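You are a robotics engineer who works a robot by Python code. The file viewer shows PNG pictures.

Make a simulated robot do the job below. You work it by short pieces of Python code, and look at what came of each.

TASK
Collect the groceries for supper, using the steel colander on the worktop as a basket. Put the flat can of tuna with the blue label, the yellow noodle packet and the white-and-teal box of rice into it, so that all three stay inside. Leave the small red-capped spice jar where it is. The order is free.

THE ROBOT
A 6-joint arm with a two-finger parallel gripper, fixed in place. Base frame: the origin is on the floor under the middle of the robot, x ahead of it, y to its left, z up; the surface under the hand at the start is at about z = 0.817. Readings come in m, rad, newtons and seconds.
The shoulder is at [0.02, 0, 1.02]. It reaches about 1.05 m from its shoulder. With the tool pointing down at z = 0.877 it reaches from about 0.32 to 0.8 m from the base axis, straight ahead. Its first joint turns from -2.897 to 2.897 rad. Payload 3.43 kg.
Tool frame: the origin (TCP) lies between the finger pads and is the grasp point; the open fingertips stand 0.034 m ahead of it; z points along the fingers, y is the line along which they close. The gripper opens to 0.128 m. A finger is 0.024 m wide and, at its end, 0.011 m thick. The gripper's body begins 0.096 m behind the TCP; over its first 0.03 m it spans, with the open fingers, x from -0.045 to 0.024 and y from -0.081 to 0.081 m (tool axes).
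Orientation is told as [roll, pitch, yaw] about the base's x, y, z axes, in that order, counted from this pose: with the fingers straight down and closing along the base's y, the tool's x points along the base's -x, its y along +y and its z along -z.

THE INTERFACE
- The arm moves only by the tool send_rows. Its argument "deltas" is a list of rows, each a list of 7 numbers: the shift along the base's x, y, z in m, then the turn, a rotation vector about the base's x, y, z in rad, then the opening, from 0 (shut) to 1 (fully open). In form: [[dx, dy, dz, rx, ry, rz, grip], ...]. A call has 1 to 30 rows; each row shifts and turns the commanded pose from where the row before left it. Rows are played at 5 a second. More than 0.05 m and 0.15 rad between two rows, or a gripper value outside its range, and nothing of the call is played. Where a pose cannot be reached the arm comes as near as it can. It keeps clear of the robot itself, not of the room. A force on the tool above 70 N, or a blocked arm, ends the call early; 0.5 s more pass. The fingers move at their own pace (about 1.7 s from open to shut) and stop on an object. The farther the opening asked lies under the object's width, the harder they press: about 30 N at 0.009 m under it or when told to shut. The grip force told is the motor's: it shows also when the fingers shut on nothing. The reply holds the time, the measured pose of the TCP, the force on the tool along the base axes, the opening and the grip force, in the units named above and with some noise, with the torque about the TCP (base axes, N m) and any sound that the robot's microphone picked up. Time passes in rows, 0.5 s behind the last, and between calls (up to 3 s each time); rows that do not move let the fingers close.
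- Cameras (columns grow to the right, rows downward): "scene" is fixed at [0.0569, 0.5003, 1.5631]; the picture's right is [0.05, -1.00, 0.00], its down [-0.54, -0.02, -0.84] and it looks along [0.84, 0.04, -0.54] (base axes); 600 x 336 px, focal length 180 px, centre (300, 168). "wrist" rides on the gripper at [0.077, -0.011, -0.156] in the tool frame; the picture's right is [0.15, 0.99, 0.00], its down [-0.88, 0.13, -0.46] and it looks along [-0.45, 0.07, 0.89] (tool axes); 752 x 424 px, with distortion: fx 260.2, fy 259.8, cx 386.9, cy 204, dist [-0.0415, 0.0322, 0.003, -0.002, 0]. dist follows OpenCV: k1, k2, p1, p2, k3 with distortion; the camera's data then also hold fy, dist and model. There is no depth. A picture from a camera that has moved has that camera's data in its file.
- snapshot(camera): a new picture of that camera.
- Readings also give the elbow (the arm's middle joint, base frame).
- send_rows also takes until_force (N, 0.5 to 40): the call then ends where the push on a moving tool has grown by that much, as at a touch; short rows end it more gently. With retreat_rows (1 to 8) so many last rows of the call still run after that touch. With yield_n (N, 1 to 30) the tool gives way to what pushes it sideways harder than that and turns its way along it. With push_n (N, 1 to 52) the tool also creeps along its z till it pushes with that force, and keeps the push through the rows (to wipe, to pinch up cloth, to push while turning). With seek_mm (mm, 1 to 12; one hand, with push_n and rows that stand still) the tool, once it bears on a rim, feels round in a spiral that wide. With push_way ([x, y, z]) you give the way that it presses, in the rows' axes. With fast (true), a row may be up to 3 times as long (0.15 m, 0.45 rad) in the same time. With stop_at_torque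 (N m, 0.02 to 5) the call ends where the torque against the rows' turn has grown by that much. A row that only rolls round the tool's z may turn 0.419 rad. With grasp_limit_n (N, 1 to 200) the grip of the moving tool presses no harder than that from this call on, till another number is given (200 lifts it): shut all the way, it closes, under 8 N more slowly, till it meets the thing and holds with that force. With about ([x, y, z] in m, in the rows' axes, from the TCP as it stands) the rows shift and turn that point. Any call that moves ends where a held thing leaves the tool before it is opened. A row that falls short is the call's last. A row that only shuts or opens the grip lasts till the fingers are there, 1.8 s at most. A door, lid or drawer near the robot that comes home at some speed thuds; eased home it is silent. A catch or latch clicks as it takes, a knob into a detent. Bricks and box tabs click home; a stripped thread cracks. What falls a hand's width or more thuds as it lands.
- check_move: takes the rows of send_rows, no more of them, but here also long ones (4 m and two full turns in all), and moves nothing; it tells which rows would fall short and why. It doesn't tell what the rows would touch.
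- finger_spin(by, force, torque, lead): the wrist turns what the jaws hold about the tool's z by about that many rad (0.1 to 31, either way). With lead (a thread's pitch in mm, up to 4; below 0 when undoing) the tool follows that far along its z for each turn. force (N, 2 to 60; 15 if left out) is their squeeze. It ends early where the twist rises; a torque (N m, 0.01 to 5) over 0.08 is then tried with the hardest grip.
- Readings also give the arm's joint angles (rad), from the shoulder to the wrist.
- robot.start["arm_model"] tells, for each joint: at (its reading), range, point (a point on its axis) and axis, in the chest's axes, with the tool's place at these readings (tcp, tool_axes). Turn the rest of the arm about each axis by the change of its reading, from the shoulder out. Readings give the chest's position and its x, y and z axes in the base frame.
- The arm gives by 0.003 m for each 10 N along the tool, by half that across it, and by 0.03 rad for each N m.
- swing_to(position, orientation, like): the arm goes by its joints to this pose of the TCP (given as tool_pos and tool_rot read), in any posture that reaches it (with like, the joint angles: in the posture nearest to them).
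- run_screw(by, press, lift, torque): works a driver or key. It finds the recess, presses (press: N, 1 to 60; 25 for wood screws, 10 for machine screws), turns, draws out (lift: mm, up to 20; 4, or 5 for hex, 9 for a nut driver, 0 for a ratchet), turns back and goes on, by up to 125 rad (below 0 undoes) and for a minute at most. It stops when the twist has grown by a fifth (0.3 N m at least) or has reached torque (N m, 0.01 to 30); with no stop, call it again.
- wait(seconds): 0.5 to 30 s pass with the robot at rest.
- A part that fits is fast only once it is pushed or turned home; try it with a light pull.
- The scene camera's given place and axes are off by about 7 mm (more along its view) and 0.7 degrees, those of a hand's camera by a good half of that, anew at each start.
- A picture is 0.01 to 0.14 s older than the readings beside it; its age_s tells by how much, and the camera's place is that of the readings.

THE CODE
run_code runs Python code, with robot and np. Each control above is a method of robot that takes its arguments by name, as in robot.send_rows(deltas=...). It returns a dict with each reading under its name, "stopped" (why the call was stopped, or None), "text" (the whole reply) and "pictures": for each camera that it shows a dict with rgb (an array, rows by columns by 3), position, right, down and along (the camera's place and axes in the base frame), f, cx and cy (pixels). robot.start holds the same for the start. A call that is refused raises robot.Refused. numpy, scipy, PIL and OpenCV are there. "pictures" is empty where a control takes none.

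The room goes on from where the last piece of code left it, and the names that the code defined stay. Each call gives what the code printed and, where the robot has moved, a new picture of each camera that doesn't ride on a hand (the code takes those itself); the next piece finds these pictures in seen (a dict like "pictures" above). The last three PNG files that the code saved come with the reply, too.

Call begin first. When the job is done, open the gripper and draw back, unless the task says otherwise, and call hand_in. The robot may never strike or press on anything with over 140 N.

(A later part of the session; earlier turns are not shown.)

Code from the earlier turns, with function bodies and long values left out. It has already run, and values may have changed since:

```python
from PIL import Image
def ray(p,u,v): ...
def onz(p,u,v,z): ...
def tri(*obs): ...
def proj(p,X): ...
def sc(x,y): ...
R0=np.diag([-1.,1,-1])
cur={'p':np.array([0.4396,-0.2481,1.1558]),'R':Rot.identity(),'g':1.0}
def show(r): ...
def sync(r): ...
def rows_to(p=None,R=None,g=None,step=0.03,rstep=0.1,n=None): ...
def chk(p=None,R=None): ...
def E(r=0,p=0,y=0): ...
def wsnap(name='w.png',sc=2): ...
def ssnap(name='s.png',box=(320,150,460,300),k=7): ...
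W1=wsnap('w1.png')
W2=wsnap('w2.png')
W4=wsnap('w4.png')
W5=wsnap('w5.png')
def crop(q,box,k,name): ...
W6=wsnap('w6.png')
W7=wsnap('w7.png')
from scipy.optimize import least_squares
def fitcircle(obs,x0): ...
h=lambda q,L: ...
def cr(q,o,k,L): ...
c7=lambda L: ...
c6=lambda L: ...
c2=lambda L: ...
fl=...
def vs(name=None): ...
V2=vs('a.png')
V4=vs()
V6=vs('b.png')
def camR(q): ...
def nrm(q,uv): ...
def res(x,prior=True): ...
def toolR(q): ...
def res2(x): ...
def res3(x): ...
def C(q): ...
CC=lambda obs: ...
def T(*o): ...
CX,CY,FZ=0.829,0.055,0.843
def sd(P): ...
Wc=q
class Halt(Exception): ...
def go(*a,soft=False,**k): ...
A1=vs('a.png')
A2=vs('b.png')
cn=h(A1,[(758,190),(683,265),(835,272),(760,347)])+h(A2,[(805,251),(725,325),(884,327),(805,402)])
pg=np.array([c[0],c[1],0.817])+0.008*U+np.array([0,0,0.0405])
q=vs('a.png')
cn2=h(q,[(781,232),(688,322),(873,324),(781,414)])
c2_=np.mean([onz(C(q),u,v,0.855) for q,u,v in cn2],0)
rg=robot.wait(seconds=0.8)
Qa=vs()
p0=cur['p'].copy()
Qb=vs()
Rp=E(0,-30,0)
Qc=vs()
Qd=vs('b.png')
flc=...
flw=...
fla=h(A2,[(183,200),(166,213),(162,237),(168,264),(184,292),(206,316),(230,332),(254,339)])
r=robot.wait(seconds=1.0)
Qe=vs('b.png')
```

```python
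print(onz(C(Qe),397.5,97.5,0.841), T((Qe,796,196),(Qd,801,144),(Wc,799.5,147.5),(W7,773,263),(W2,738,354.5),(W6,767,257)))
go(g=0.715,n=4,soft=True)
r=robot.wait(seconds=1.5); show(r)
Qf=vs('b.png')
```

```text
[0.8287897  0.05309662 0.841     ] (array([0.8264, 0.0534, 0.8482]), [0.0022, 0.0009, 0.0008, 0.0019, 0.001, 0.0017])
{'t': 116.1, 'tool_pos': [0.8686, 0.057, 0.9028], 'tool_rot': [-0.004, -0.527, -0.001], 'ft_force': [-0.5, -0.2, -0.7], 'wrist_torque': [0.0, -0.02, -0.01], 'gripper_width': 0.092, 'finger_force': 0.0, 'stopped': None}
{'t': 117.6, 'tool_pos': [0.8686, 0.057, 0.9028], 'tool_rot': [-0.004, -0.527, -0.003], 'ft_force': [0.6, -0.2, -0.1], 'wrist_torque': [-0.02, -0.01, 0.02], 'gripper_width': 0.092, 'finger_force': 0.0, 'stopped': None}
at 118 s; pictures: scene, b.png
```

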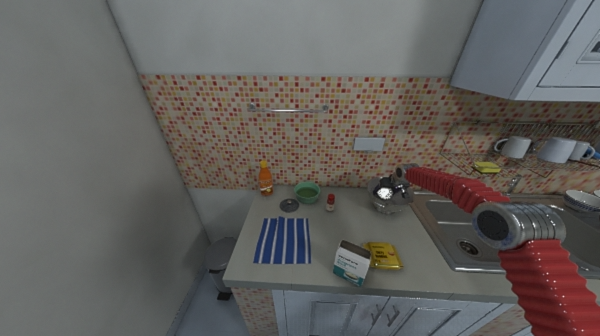

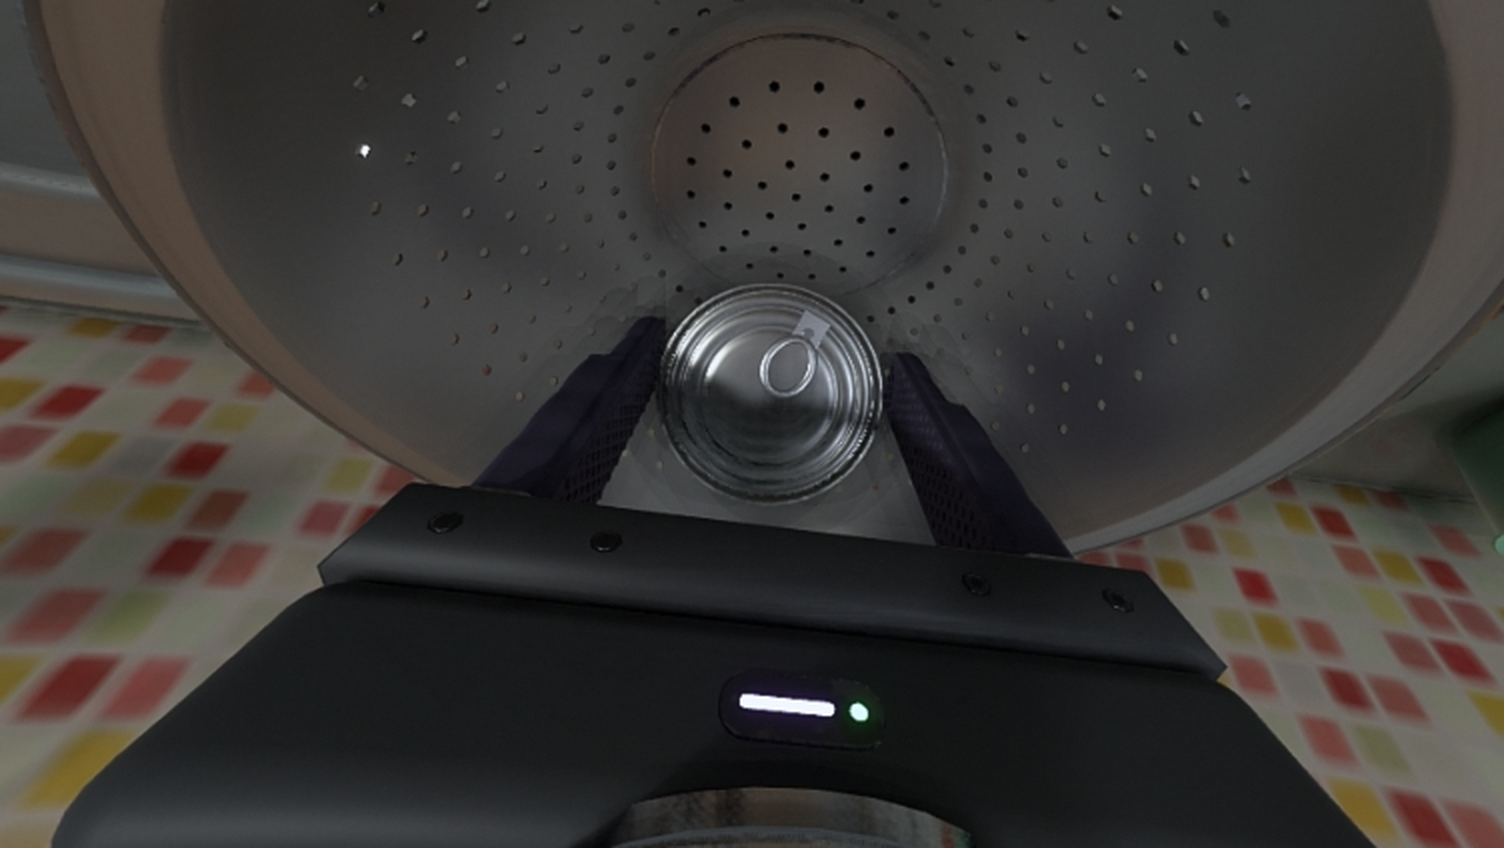

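```python
back=-(cur['R'].as_matrix()@R0)[:,2]
go(cur['p']+0.015*back,step=0.004,quiet=True)
go(cur['p']+0.035*back,g=0.76,step=0.006,quiet=True)
go(cur['p']+0.06*back,g=1.0,step=0.02)
B1=vs('a.png')
go([0.80,0.055,1.02],E(0,-10,0),step=0.02)
B2=vs('b.png')
go([0.77,0.0,1.02],E(0,-10,0)*E(0,0,70),step=0.02)
B3=vs('c.png')
```

```text
{'t': 122.0, 'tool_pos': [0.8134, 0.0567, 0.9985], 'tool_rot': [-0.004, -0.527, -0.004], 'ft_force': [0.6, -0.1, 0.7], 'wrist_torque': [0.0, 0.01, -0.02], 'gripper_width': 0.128, 'finger_force': 0.1, 'stopped': None}
{'t': 123.9, 'tool_pos': [0.8016, 0.0542, 1.0199], 'tool_rot': [0.001, -0.17, -0.004], 'ft_force': [0.6, -0.4, 0.4], 'wrist_torque': [0.0, 0.0, -0.03], 'gripper_width': 0.128, 'finger_force': 0.0, 'stopped': None}
{'t': 127.5, 'tool_pos': [0.7714, -0.0017, 1.019], 'tool_rot': [-0.162, -0.059, 1.229], 'ft_force': [0.1, -0.7, 1.0], 'wrist_torque': [-0.02, 0.01, -0.03], 'gripper_width': 0.128, 'finger_force': 0.1, 'stopped': None}
at 128 s; pictures: scene, a.png, b.png, c.png
```

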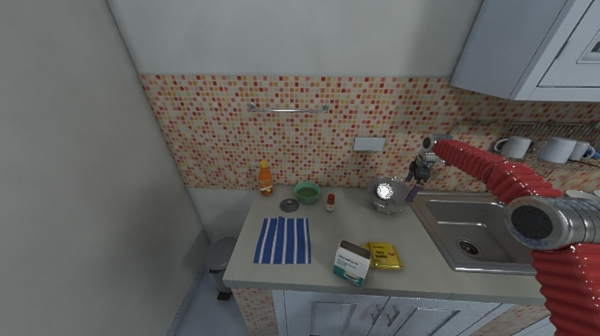

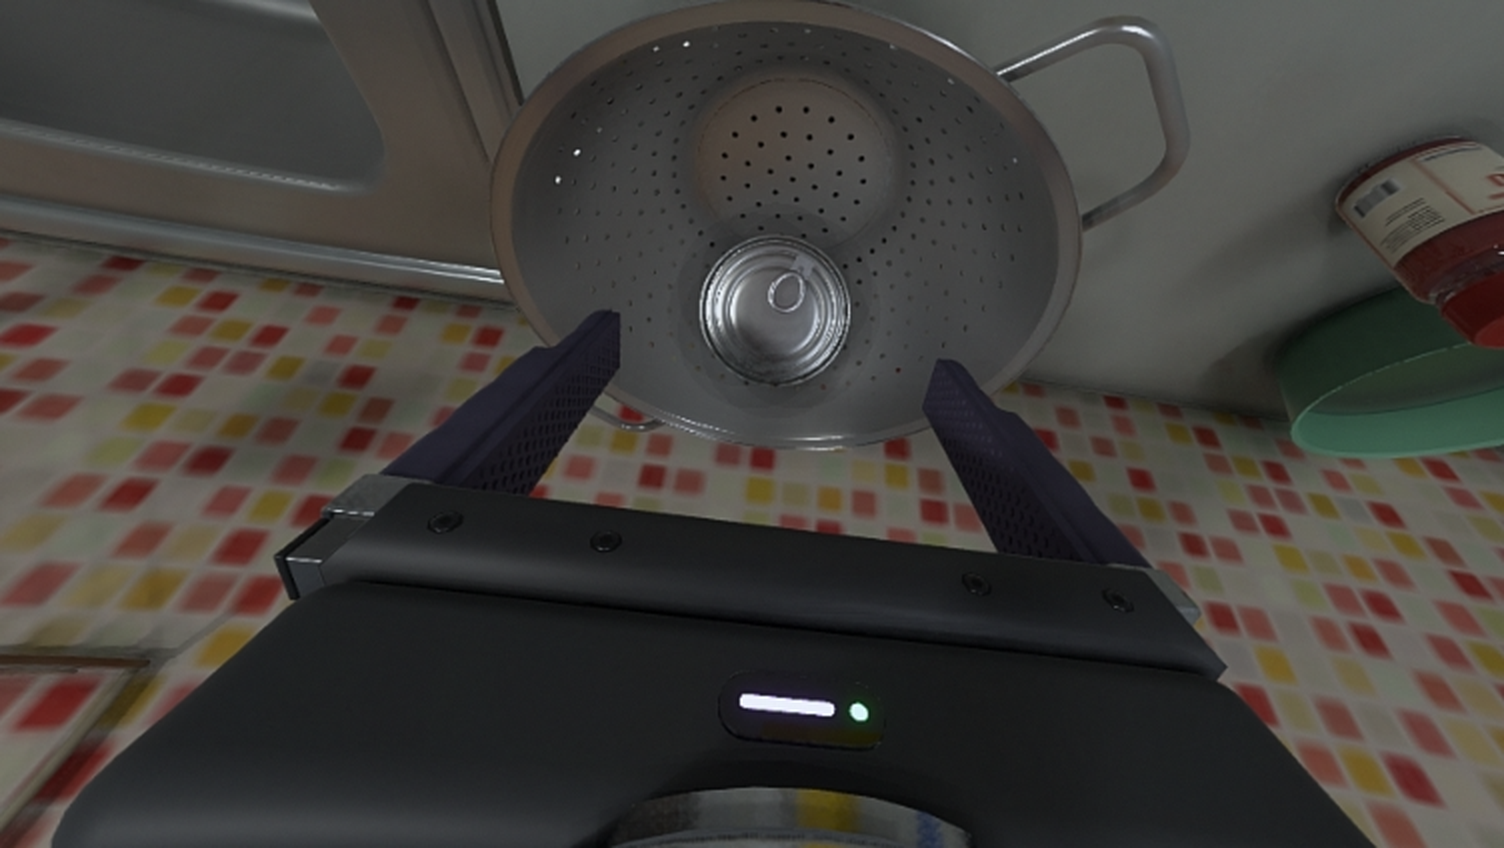

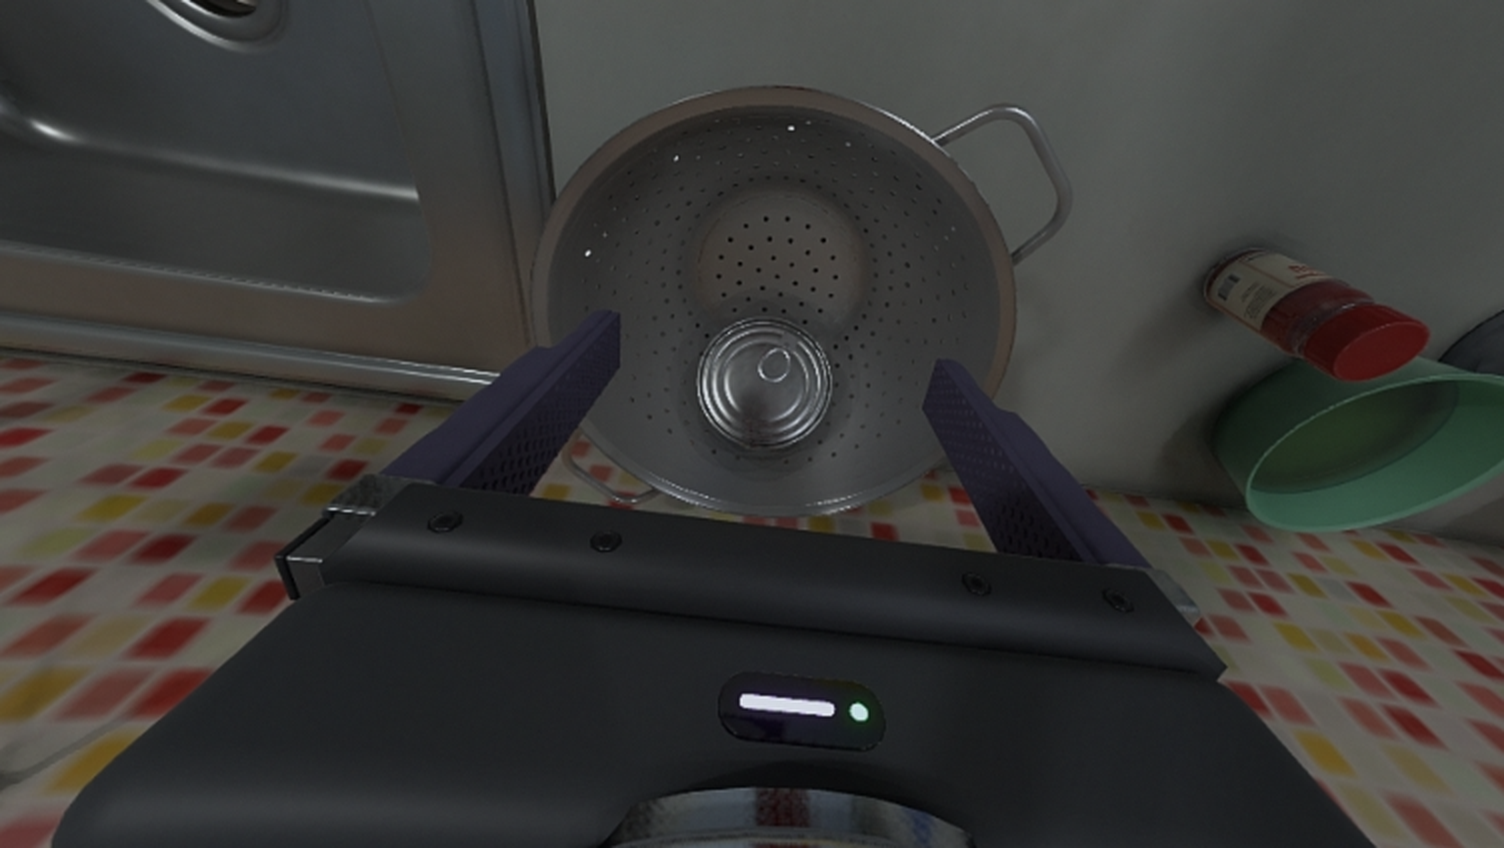

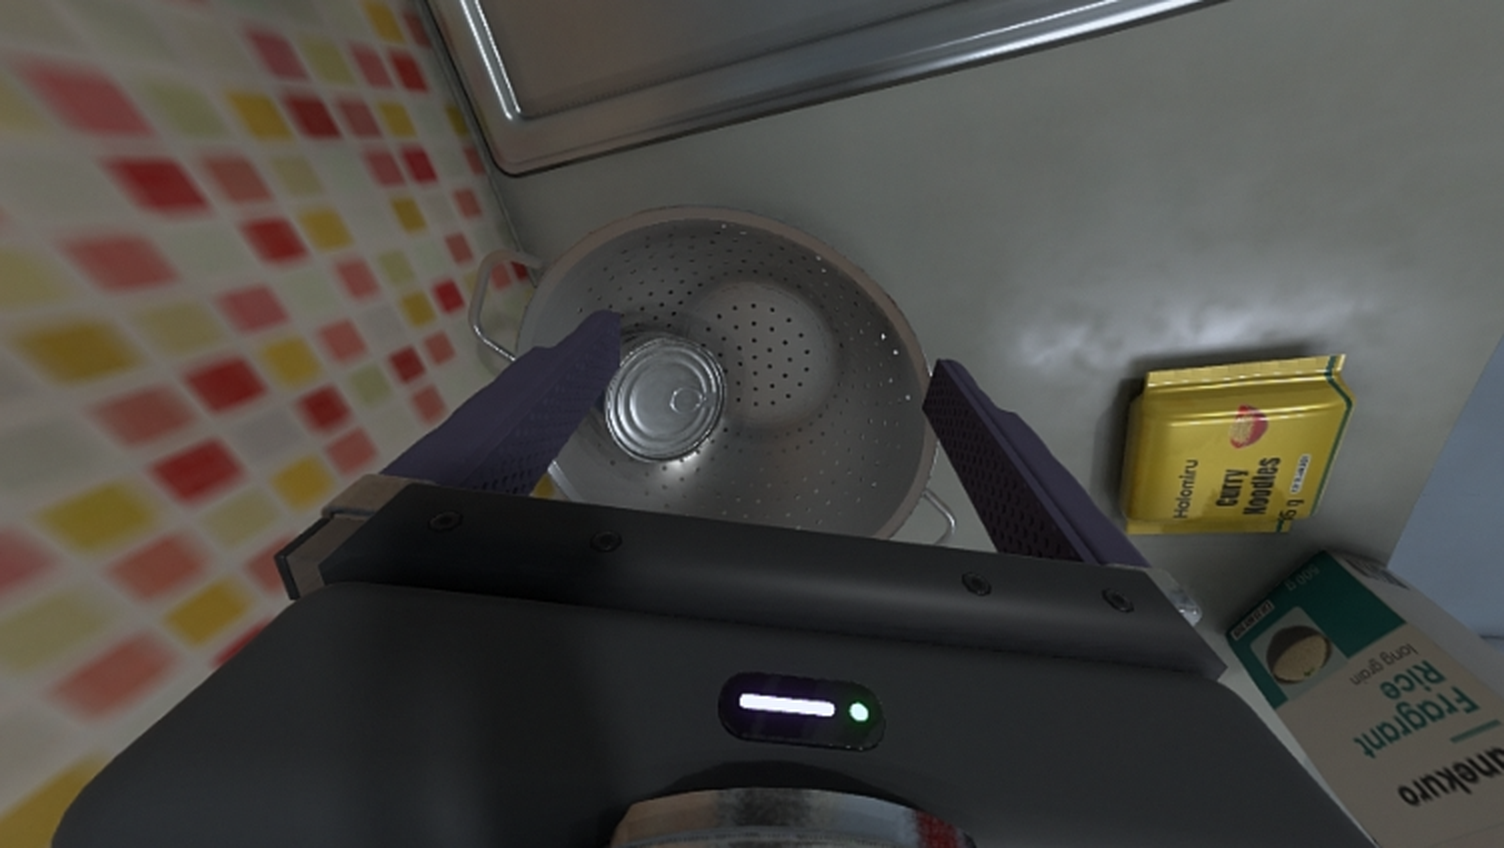

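```python
cc=CC(h(Qf,[(772,283),(661,388),(884,395),(772,503)])+h(B1,[(775,235),(700,312),(851,312),(776,385)])+h(B2,[(765,318),(697,385),(833,383),(765,447)])+h(B3,[(668,335),(605,405),(725,390),(660,462)]))
def fcan(x):
    n=np.array([-np.sin(x[3])*np.cos(x[4]),-np.sin(x[3])*np.sin(x[4]),np.cos(x[3])]);e=[]
    for q,u,v in cc:
        o,d=ray(q,u,v);X=o+d*((x[:3]-o)@n)/(d@n);e.append(np.linalg.norm(X-x[:3])-0.0425)
    return e
s=least_squares(fcan,[0.87,0.055,0.9,0.9,0]);print(s.x[:3].round(4),np.degrees(s.x[3:]),np.abs(s.fun).max(),'inner edge x',s.x[0]-0.0425*np.cos(s.x[3]),'z',s.x[2]-0.0425*np.sin(s.x[3]))
print('centre',T((B1,793,179),(B2,777,278),(B3,755,354),(V2,740,309),(Qf,795,197)))
go([0.62,0.15,1.10],E(0,0,-24.8),quiet=True)
go([0.53,0.29,1.10],quiet=True)
X1=vs('a.png')
go([0.44,0.33,1.10],E(0,0,-24.8),quiet=True)
X2=vs('b.png')
go([0.42,0.34,1.08],E(0,0,-24.8)*E(0,-20,0))
X3=vs('c.png')
```

```text
[0.8794 0.0548 0.894 ] [48.37944183  6.80026663] 0.0011377277009878145 inner edge x 0.8511697317160575 z 0.8621881384129702
centre (array([0.8322, 0.0539, 0.8366]), [0.0007, 0.0018, 0.0022, 0.0024, 0.0006])
{'t': 137.1, 'tool_pos': [0.4204, 0.3391, 1.08], 'tool_rot': [0.01, -0.346, -0.433], 'ft_force': [-0.2, -0.5, 0.0], 'wrist_torque': [0.06, -0.02, 0.04], 'gripper_width': 0.128, 'finger_force': 0.0, 'stopped': None}
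at 138 s; pictures: scene, a.png, b.png, c.png
```

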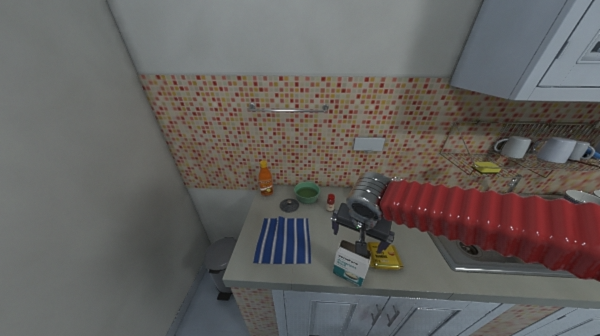

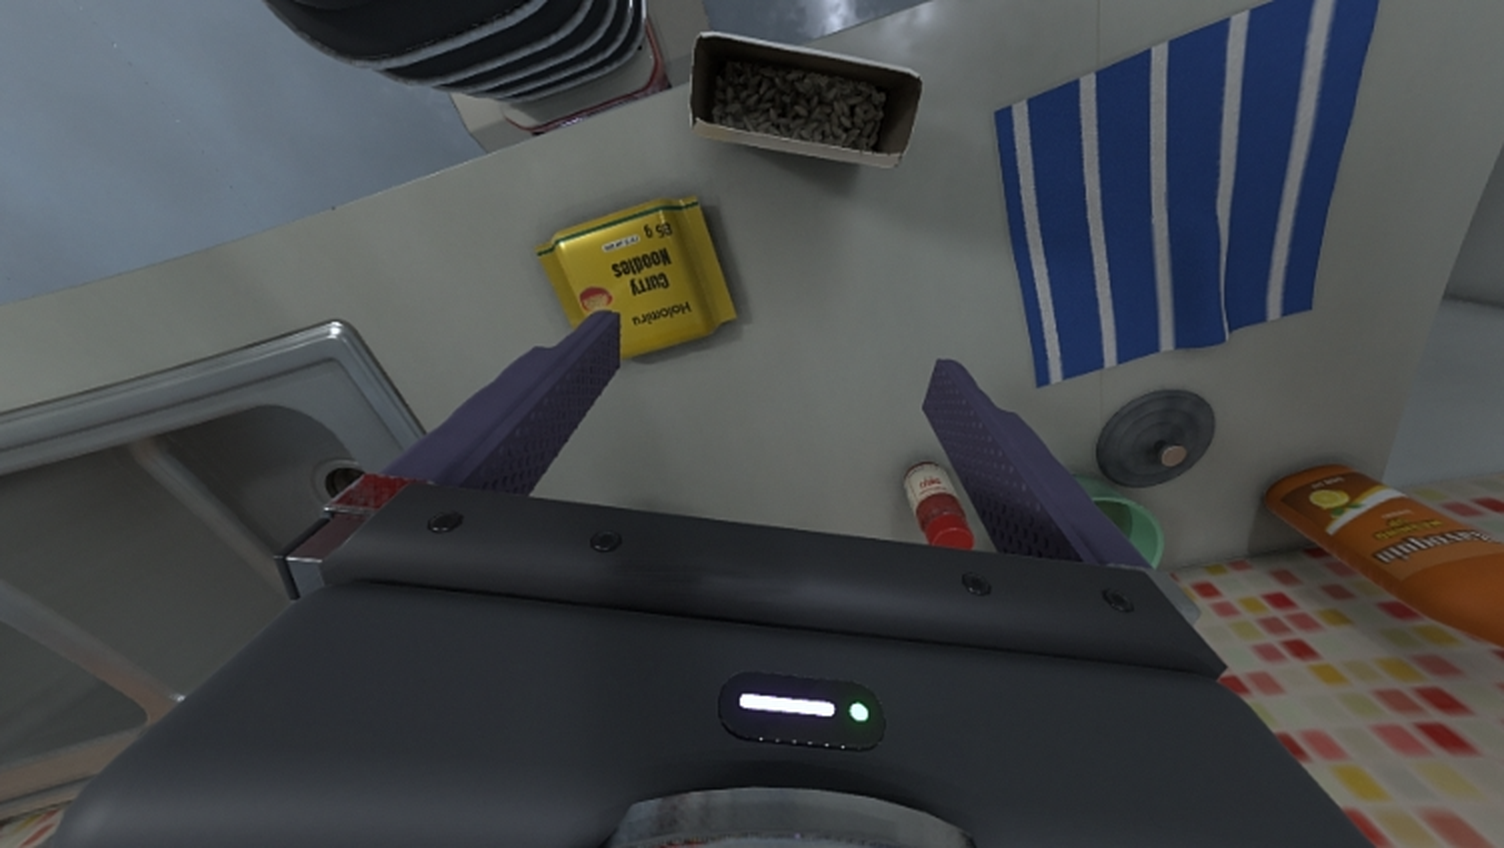

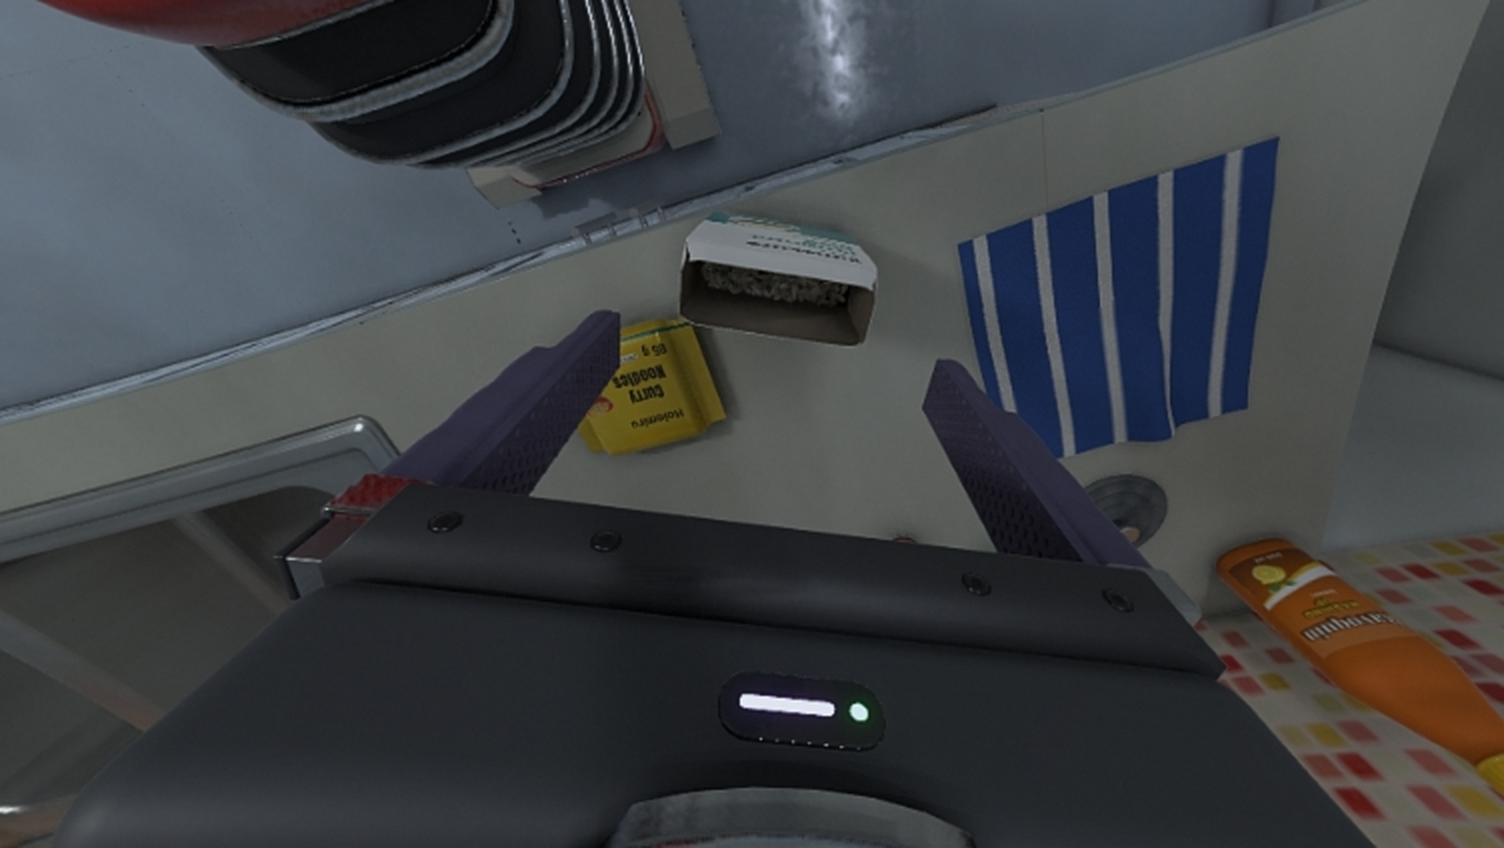

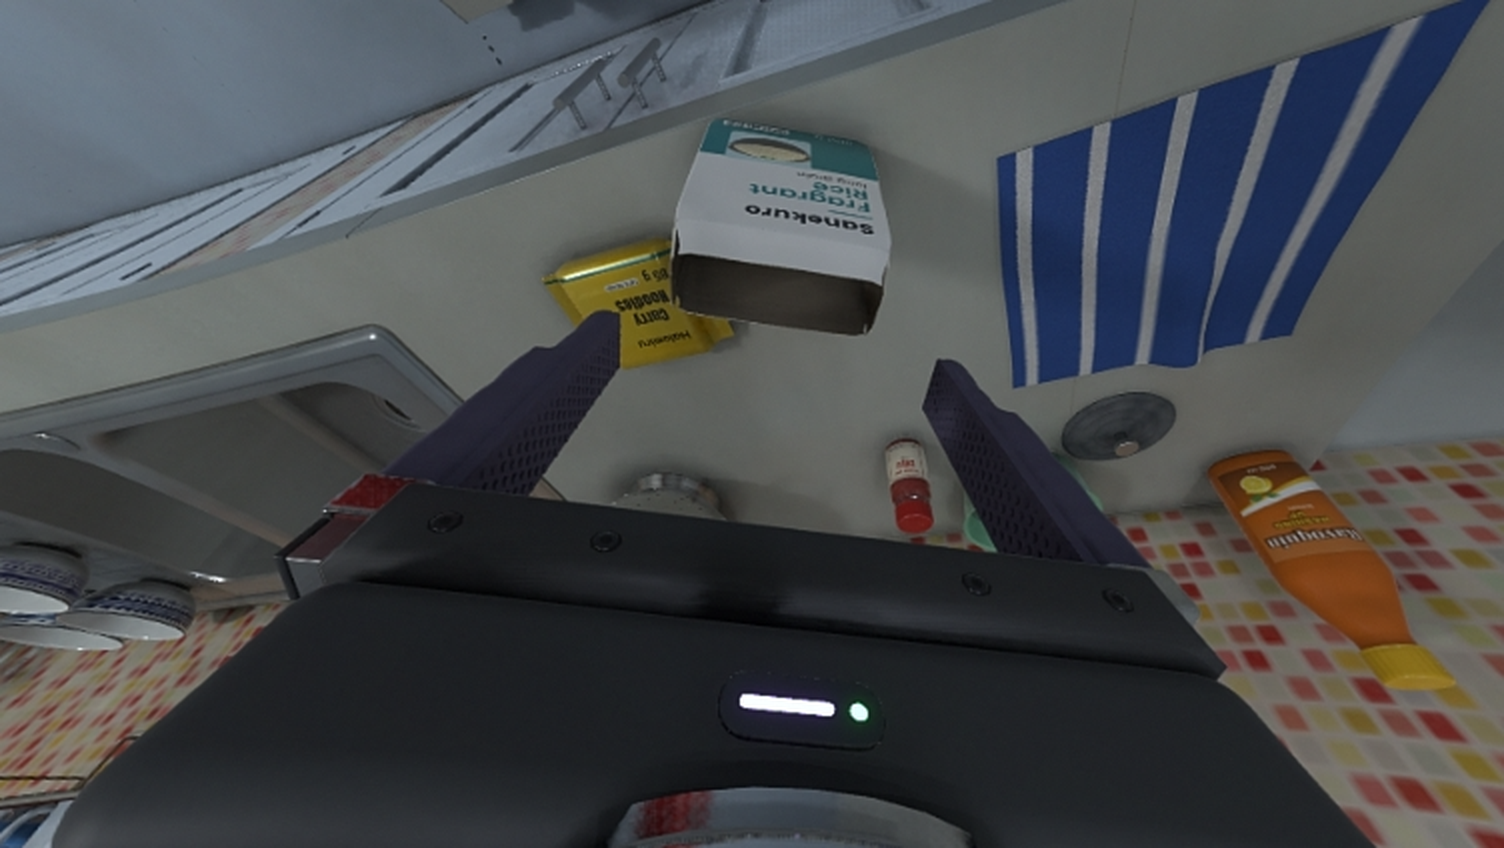

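```python
print('top A',T((W1,1113,220),(W4,745,161),(W5,729,316),(X1,692,124),(X2,681,315),(X3,674,306)))
print('top B',T((W1,1157,175),(W4,781,99),(W5,755,278),(X1,699,34),(X2,687,256),(X3,674,252)))
print('top C',T((W1,1259,267),(W4,913,205),(W5,881,361),(X1,921,77),(X2,876,289),(X3,884,286)))
print('top D',T((W1,1219,309),(W4,877,252),(W5,853,393),(X1,896,165),(X2,861,345),(X3,868,333)))
print('bottom B',T((W1,1031,155),(W5,763,230),(X3,713,117),(V6,1195,167),(A1,1268,84)))
print('bottom A',T((W1,1000,197),(V6,1132,238),(A1,1195,162),(V4,651,41),(B3,1325,551),(V2,1250,492)))
print('bottom C',onz(C(X3),868/2,144/2,0.817),'bottom D',onz(C(B3),1227/2,632/2,0.817),onz(C(A1),1305/2,270/2,0.817))
print('shoulder B,C',T((X2,685,239),(X3,677,217),(W1,1128,159)),T((X2,878,268),(X3,891,247)))
print('rice',T((X1,885,93),(W4,889,193)),T((X1,873,150),(W4,861,236)))
crop(X1,(330,5,480,95),8,'a.png');crop(X3,(325,45,460,175),7,'b.png')
```

```text
top A (array([0.4302, 0.2748, 0.9876]), [0.0025, 0.0044, 0.0012, 0.0018, 0.0032, 0.001])
top B (array([0.3994, 0.2897, 0.9908]), [0.0016, 0.0032, 0.0026, 0.0015, 0.0022, 0.0011])
top C (array([0.4429, 0.3811, 0.9906]), [0.0021, 0.0007, 0.0019, 0.0007, 0.0013, 0.0015])
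top D (array([0.4731, 0.3671, 0.989 ]), [0.0033, 0.0029, 0.0006, 0.0037, 0.0019, 0.002])
bottom B (array([0.3944, 0.2879, 0.82  ]), [0.0015, 0.0025, 0.0011, 0.0013, 0.0014])
bottom A (array([0.4322, 0.2706, 0.8224]), [0.0018, 0.0025, 0.0003, 0.0017, 0.0012, 0.002])
bottom C [0.4431038  0.38913841 0.817     ] bottom D [0.47480153 0.37154995 0.817     ] [0.47928214 0.37349971 0.817     ]
shoulder B,C (array([0.3939, 0.2874, 0.9623]), [0.0018, 0.0026, 0.0011]) (array([0.4362, 0.3879, 0.9708]), [0.0004, 0.0004])
rice (array([0.4421, 0.381 , 0.9081]), [0.0003, 0.0003]) (array([0.4664, 0.3537, 0.9884]), [0.0014, 0.0014])
at 138 s; pictures: a.png, b.png
```

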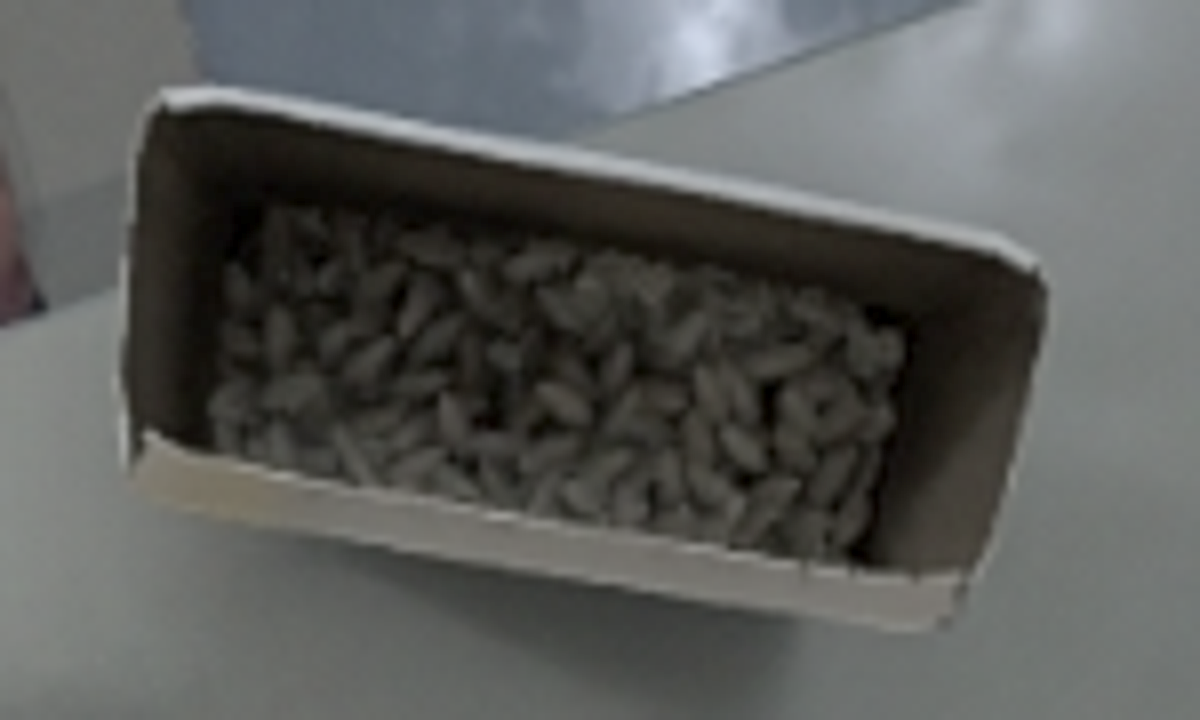

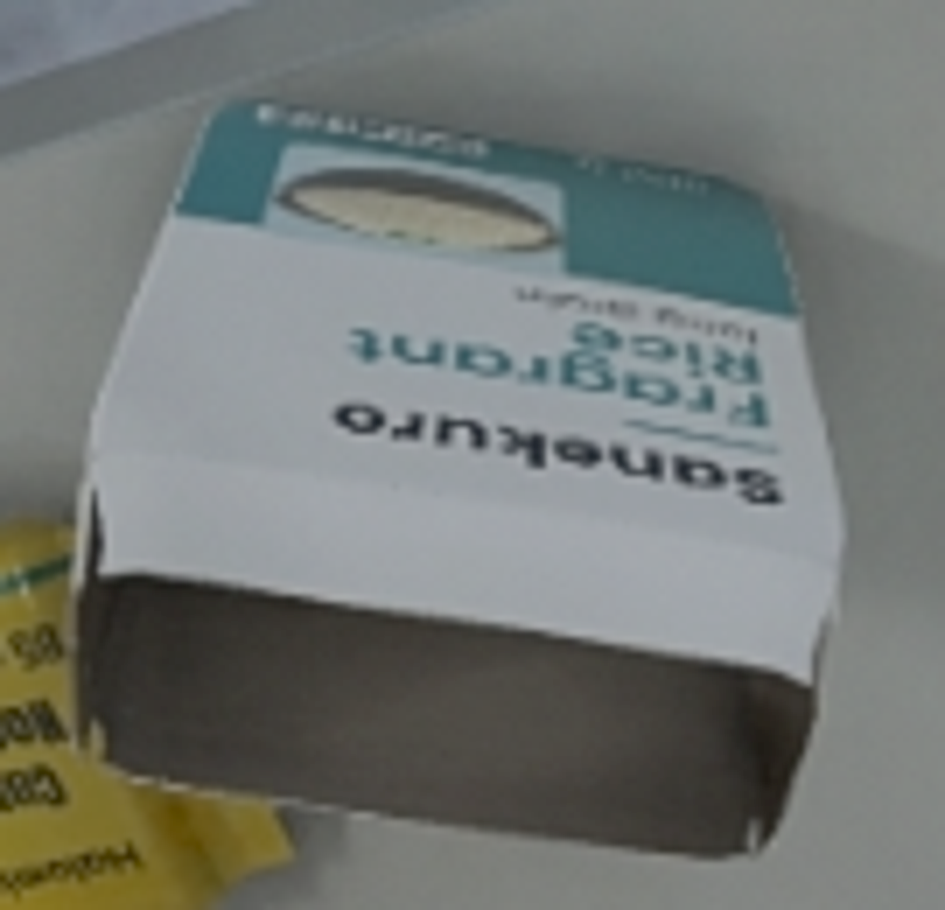

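```python
BX=np.array([0.4362,0.3285,0.817]);by=-25.3
Rb=E(0,0,by)*E(0,-20,0)
Ub=np.array([np.cos(np.radians(by)),np.sin(np.radians(by)),0])
pb=BX+[0,0,0.108]+0.001*Ub
back=-(Rb.as_matrix()@R0)[:,2]
chk(pb,Rb)
go(pb+0.115*back,Rb,step=0.015)
q=vs('a.png')
Rt=toolR(q)
for nm,(u,v) in {}.items(): pass
```

```text
every row is in reach
{'t': 138.8, 'tool_pos': [0.4023, 0.3444, 1.0329], 'tool_rot': [0.009, -0.348, -0.442], 'ft_force': [-0.3, 0.7, 0.4], 'wrist_torque': [0.01, 0.0, -0.03], 'gripper_width': 0.128, 'finger_force': 0.1, 'stopped': None}
at 139 s; pictures: scene, a.png
```

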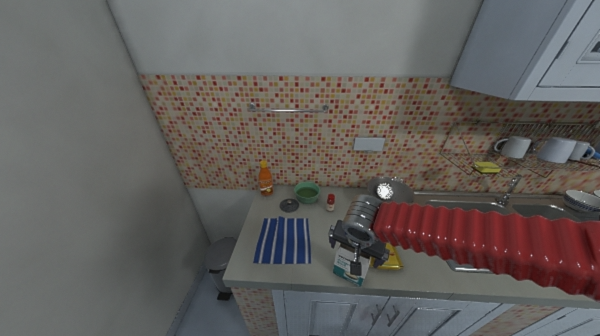

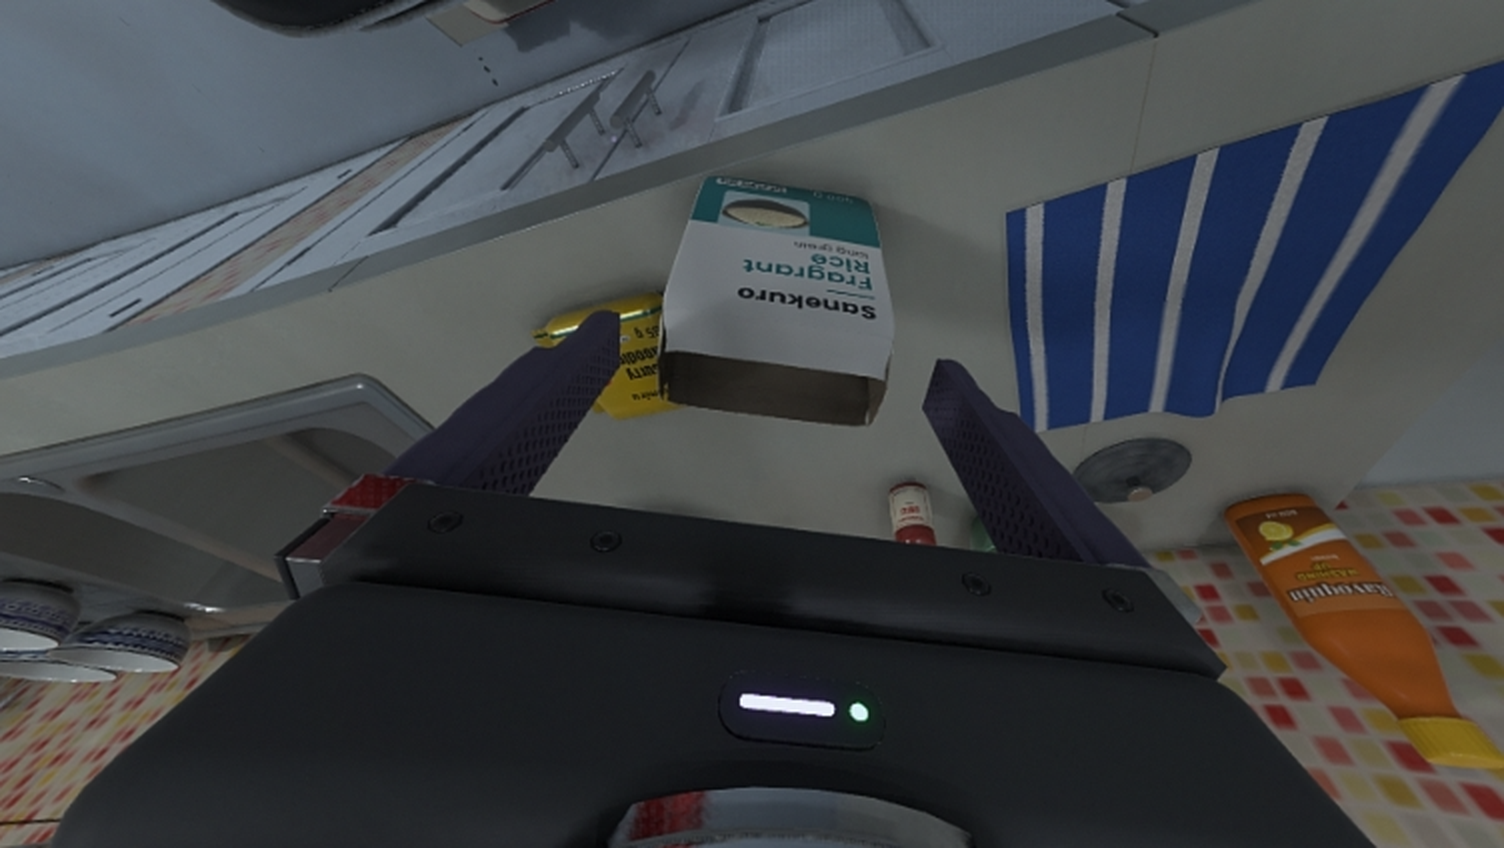

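```python
go(pb+0.055*back,step=0.01,until_force=2)
q=vs('a.png')
go(pb,step=0.01,until_force=2)
q=vs('b.png')
```

```text
{'t': 142.3, 'tool_pos': [0.4222, 0.335, 0.9769], 'tool_rot': [0.009, -0.347, -0.441], 'ft_force': [0.3, 0.5, 0.1], 'wrist_torque': [-0.01, -0.01, -0.01], 'gripper_width': 0.128, 'finger_force': 0.1, 'stopped': None}
{'t': 145.6, 'tool_pos': [0.4372, 0.3267, 0.9241], 'tool_rot': [0.009, -0.347, -0.441], 'ft_force': [-0.5, 0.1, 1.1], 'wrist_torque': [0.0, -0.05, 0.0], 'gripper_width': 0.128, 'finger_force': 0.0, 'stopped': None}
at 146 s; pictures: scene, a.png, b.png
```

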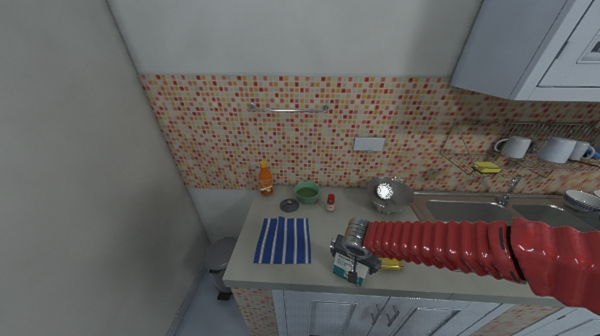

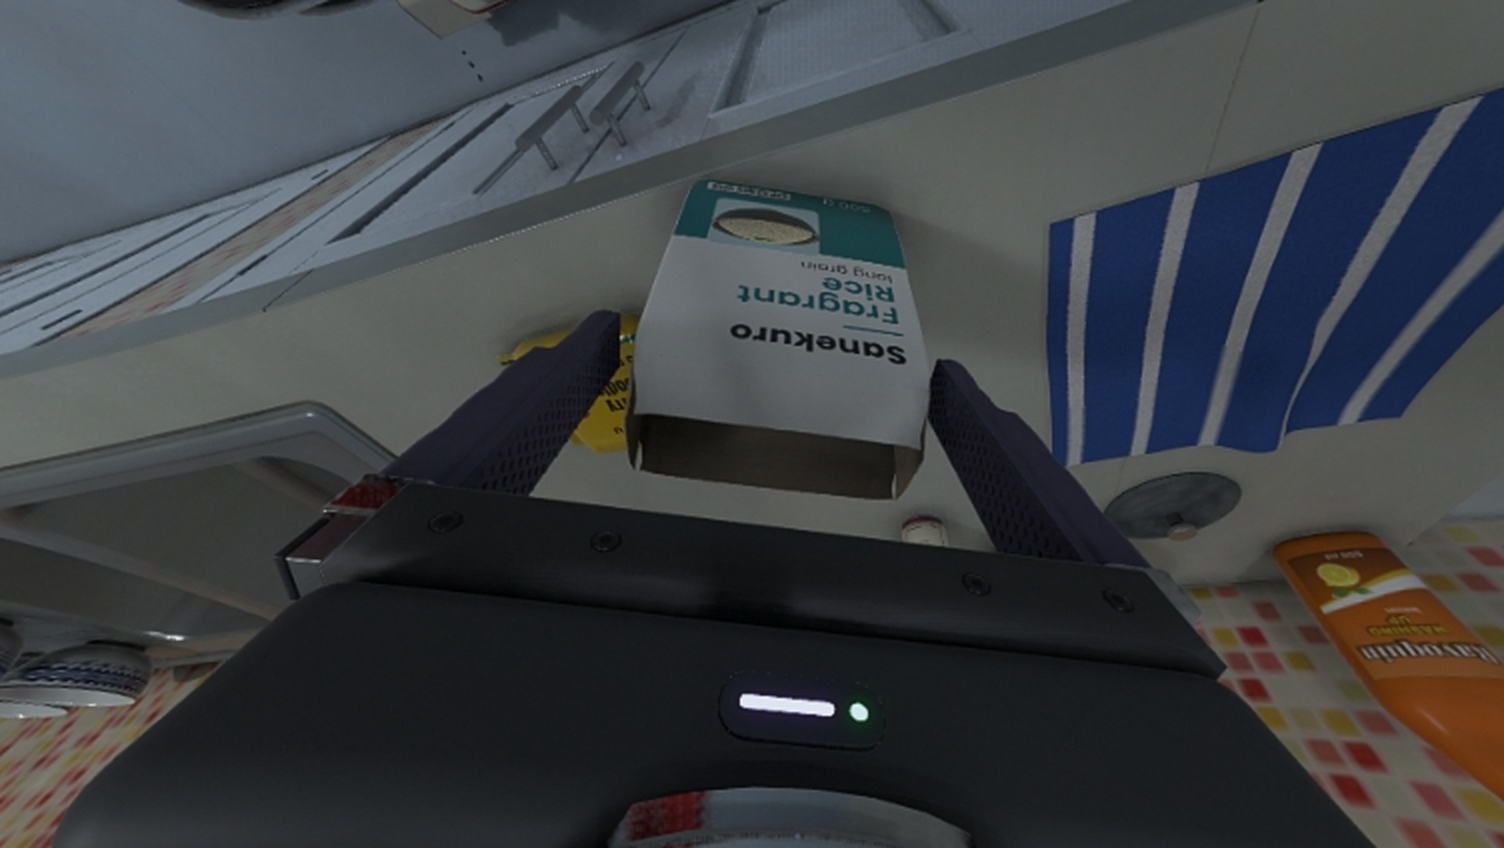

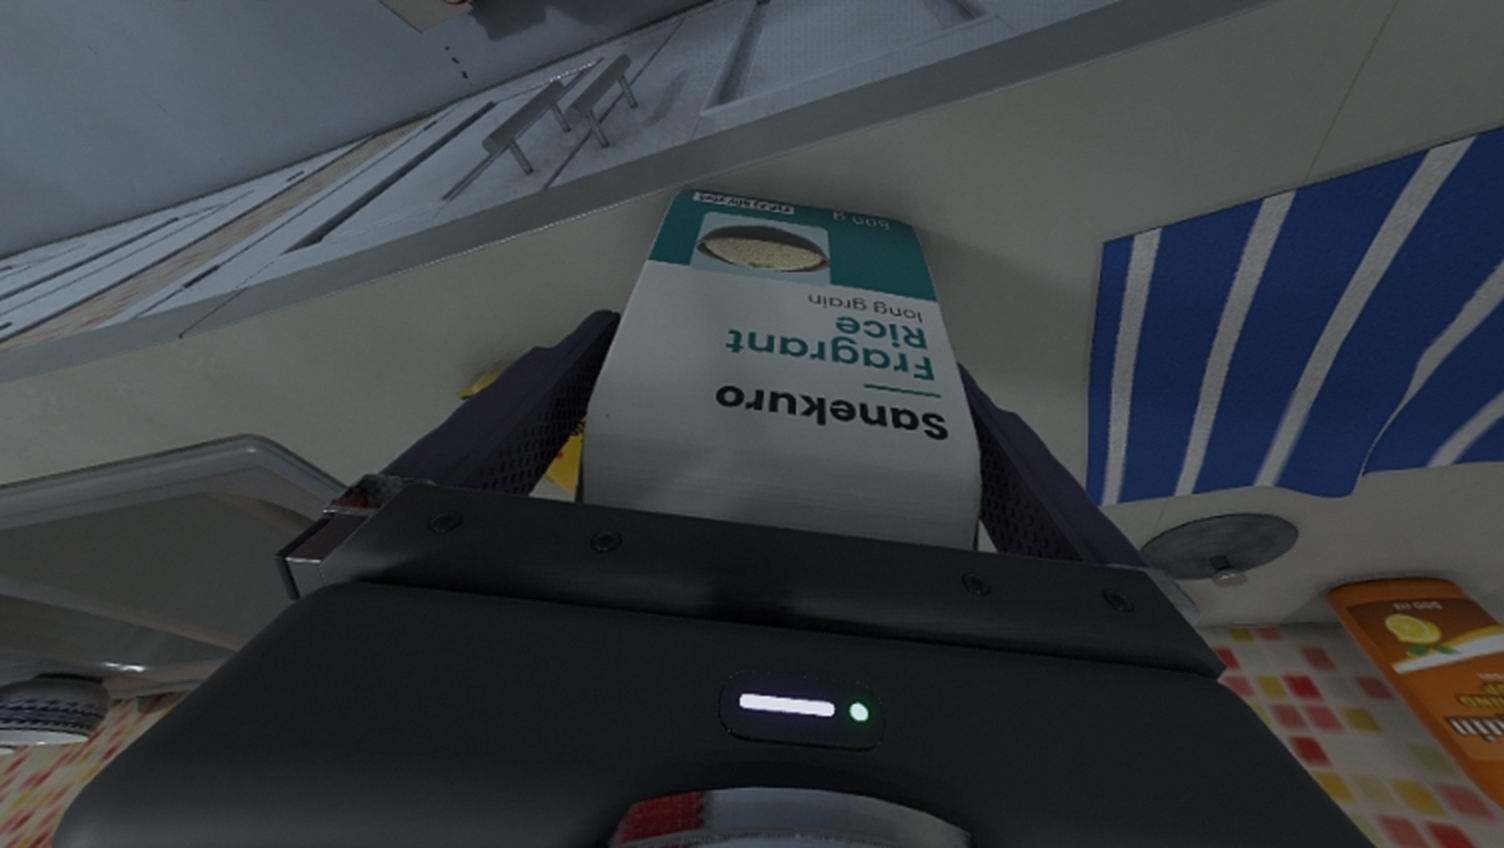

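```python
for w in (0.118,0.112,0.108,0.104,0.099):
    r=go(g=w/0.128,n=2,quiet=True); print(w,r['gripper_width'],r['finger_force'],r['ft_force'], 'heard' in r['text'])
    if r['finger_force']>27: break
rb=robot.wait(seconds=1.0); show(rb)
Ya=vs()
go(cur['p']+[0,0,0.01],step=0.003)
r=robot.wait(seconds=2.0); show(r)
Yb=vs('b.png')
```

```text
0.118 0.1183 0.9 [1.2, 1.8, 1.4] False
0.112 0.1139 6.6 [-0.9, -0.7, 0.8] False
0.108 0.1132 14.8 [-0.8, -1.1, 0.3] False
0.104 0.1125 27.0 [-1.7, -1.4, 2.3] False
0.099 0.1125 27.6 [-2.1, -2.5, 2.2] False
{'t': 151.1, 'tool_pos': [0.4361, 0.3272, 0.9249], 'tool_rot': [0.003, -0.344, -0.441], 'ft_force': [-2.5, -0.7, 2.4], 'wrist_torque': [0.14, -0.02, 0.02], 'gripper_width': 0.1125, 'finger_force': 28.3, 'stopped': None}
{'t': 152.9, 'tool_pos': [0.4379, 0.3285, 0.9365], 'tool_rot': [0.003, -0.346, -0.442], 'ft_force': [-0.7, -0.6, -2.8], 'wrist_torque': [0.01, 0.01, -0.01], 'gripper_width': 0.1125, 'finger_force': 27.6, 'stopped': None}
{'t': 154.9, 'tool_pos': [0.4377, 0.3285, 0.9361], 'tool_rot': [0.001, -0.346, -0.442], 'ft_force': [-0.5, 0.3, -3.6], 'wrist_torque': [0.0, -0.04, -0.03], 'gripper_width': 0.1125, 'finger_force': 27.5, 'stopped': None}
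at 155 s; pictures: scene, b.png
```

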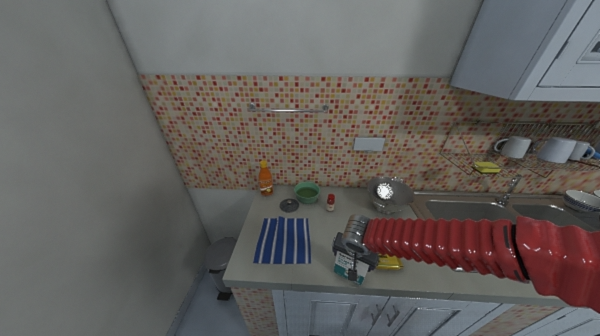

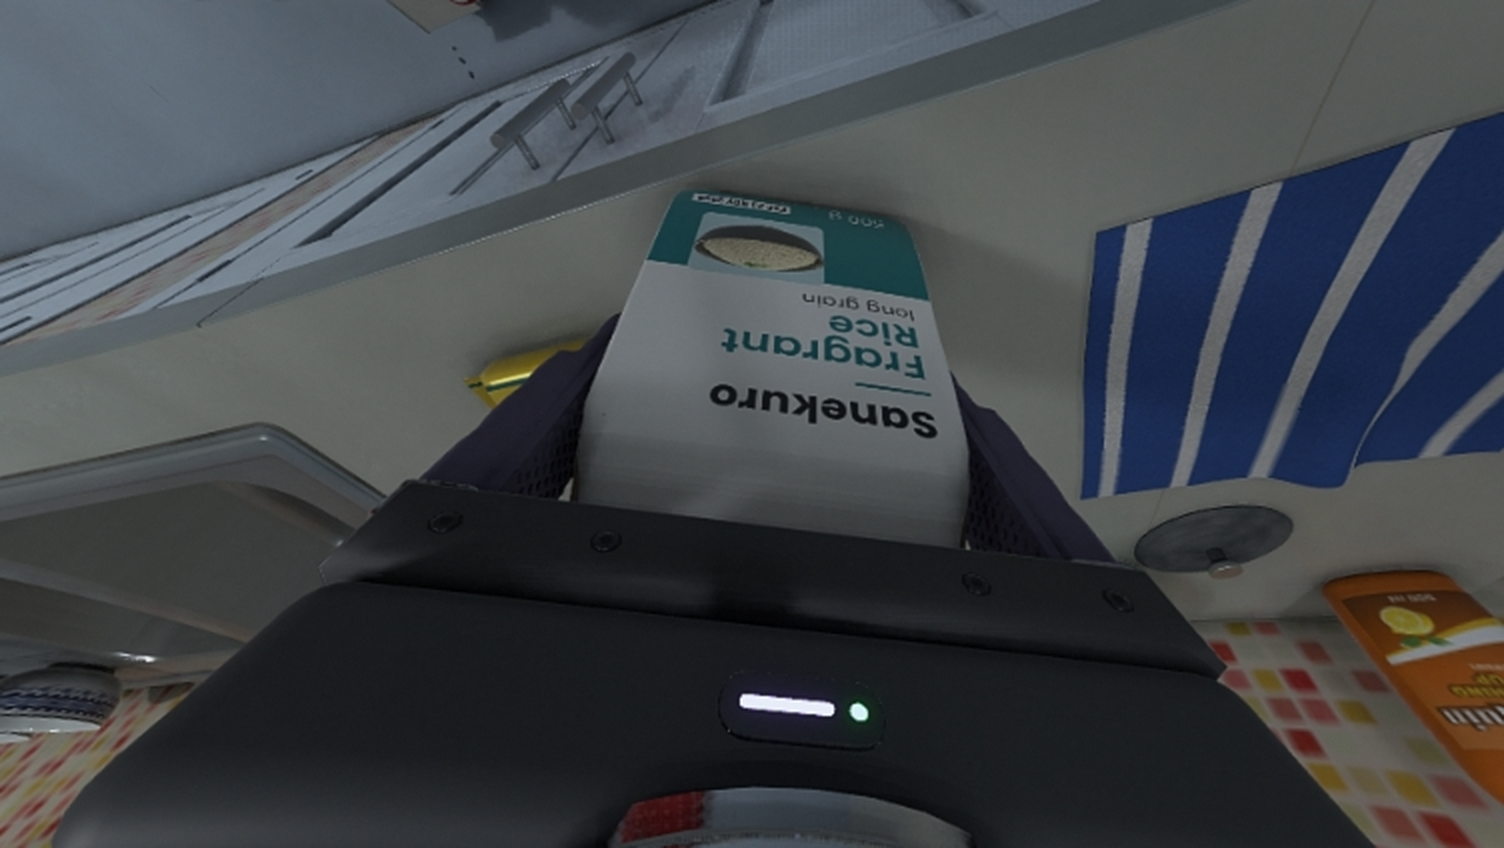

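```python
z=cur['p'][2]+0.003
go([0.50,0.335,z],step=0.01,quiet=True)
go([0.635,0.31,z],E(0,-20,0),step=0.012)
go([0.64,0.055,z],step=0.013)
Yc=vs('a.png')
S=ssnap('s.png',(330,170,450,290),8)
```

```text
{'t': 160.1, 'tool_pos': [0.6368, 0.3081, 0.9374], 'tool_rot': [0.002, -0.346, -0.002], 'ft_force': [0.1, 0.1, -3.4], 'wrist_torque': [-0.01, 0.03, 0.05], 'gripper_width': 0.1125, 'finger_force': 27.8, 'stopped': None}
{'t': 164.5, 'tool_pos': [0.6421, 0.0525, 0.9392], 'tool_rot': [0.002, -0.348, -0.003], 'ft_force': [0.8, -0.2, -2.7], 'wrist_torque': [0.01, 0.0, -0.02], 'gripper_width': 0.1124, 'finger_force': 27.4, 'stopped': None}
at 165 s; pictures: scene, a.png, s.png
```

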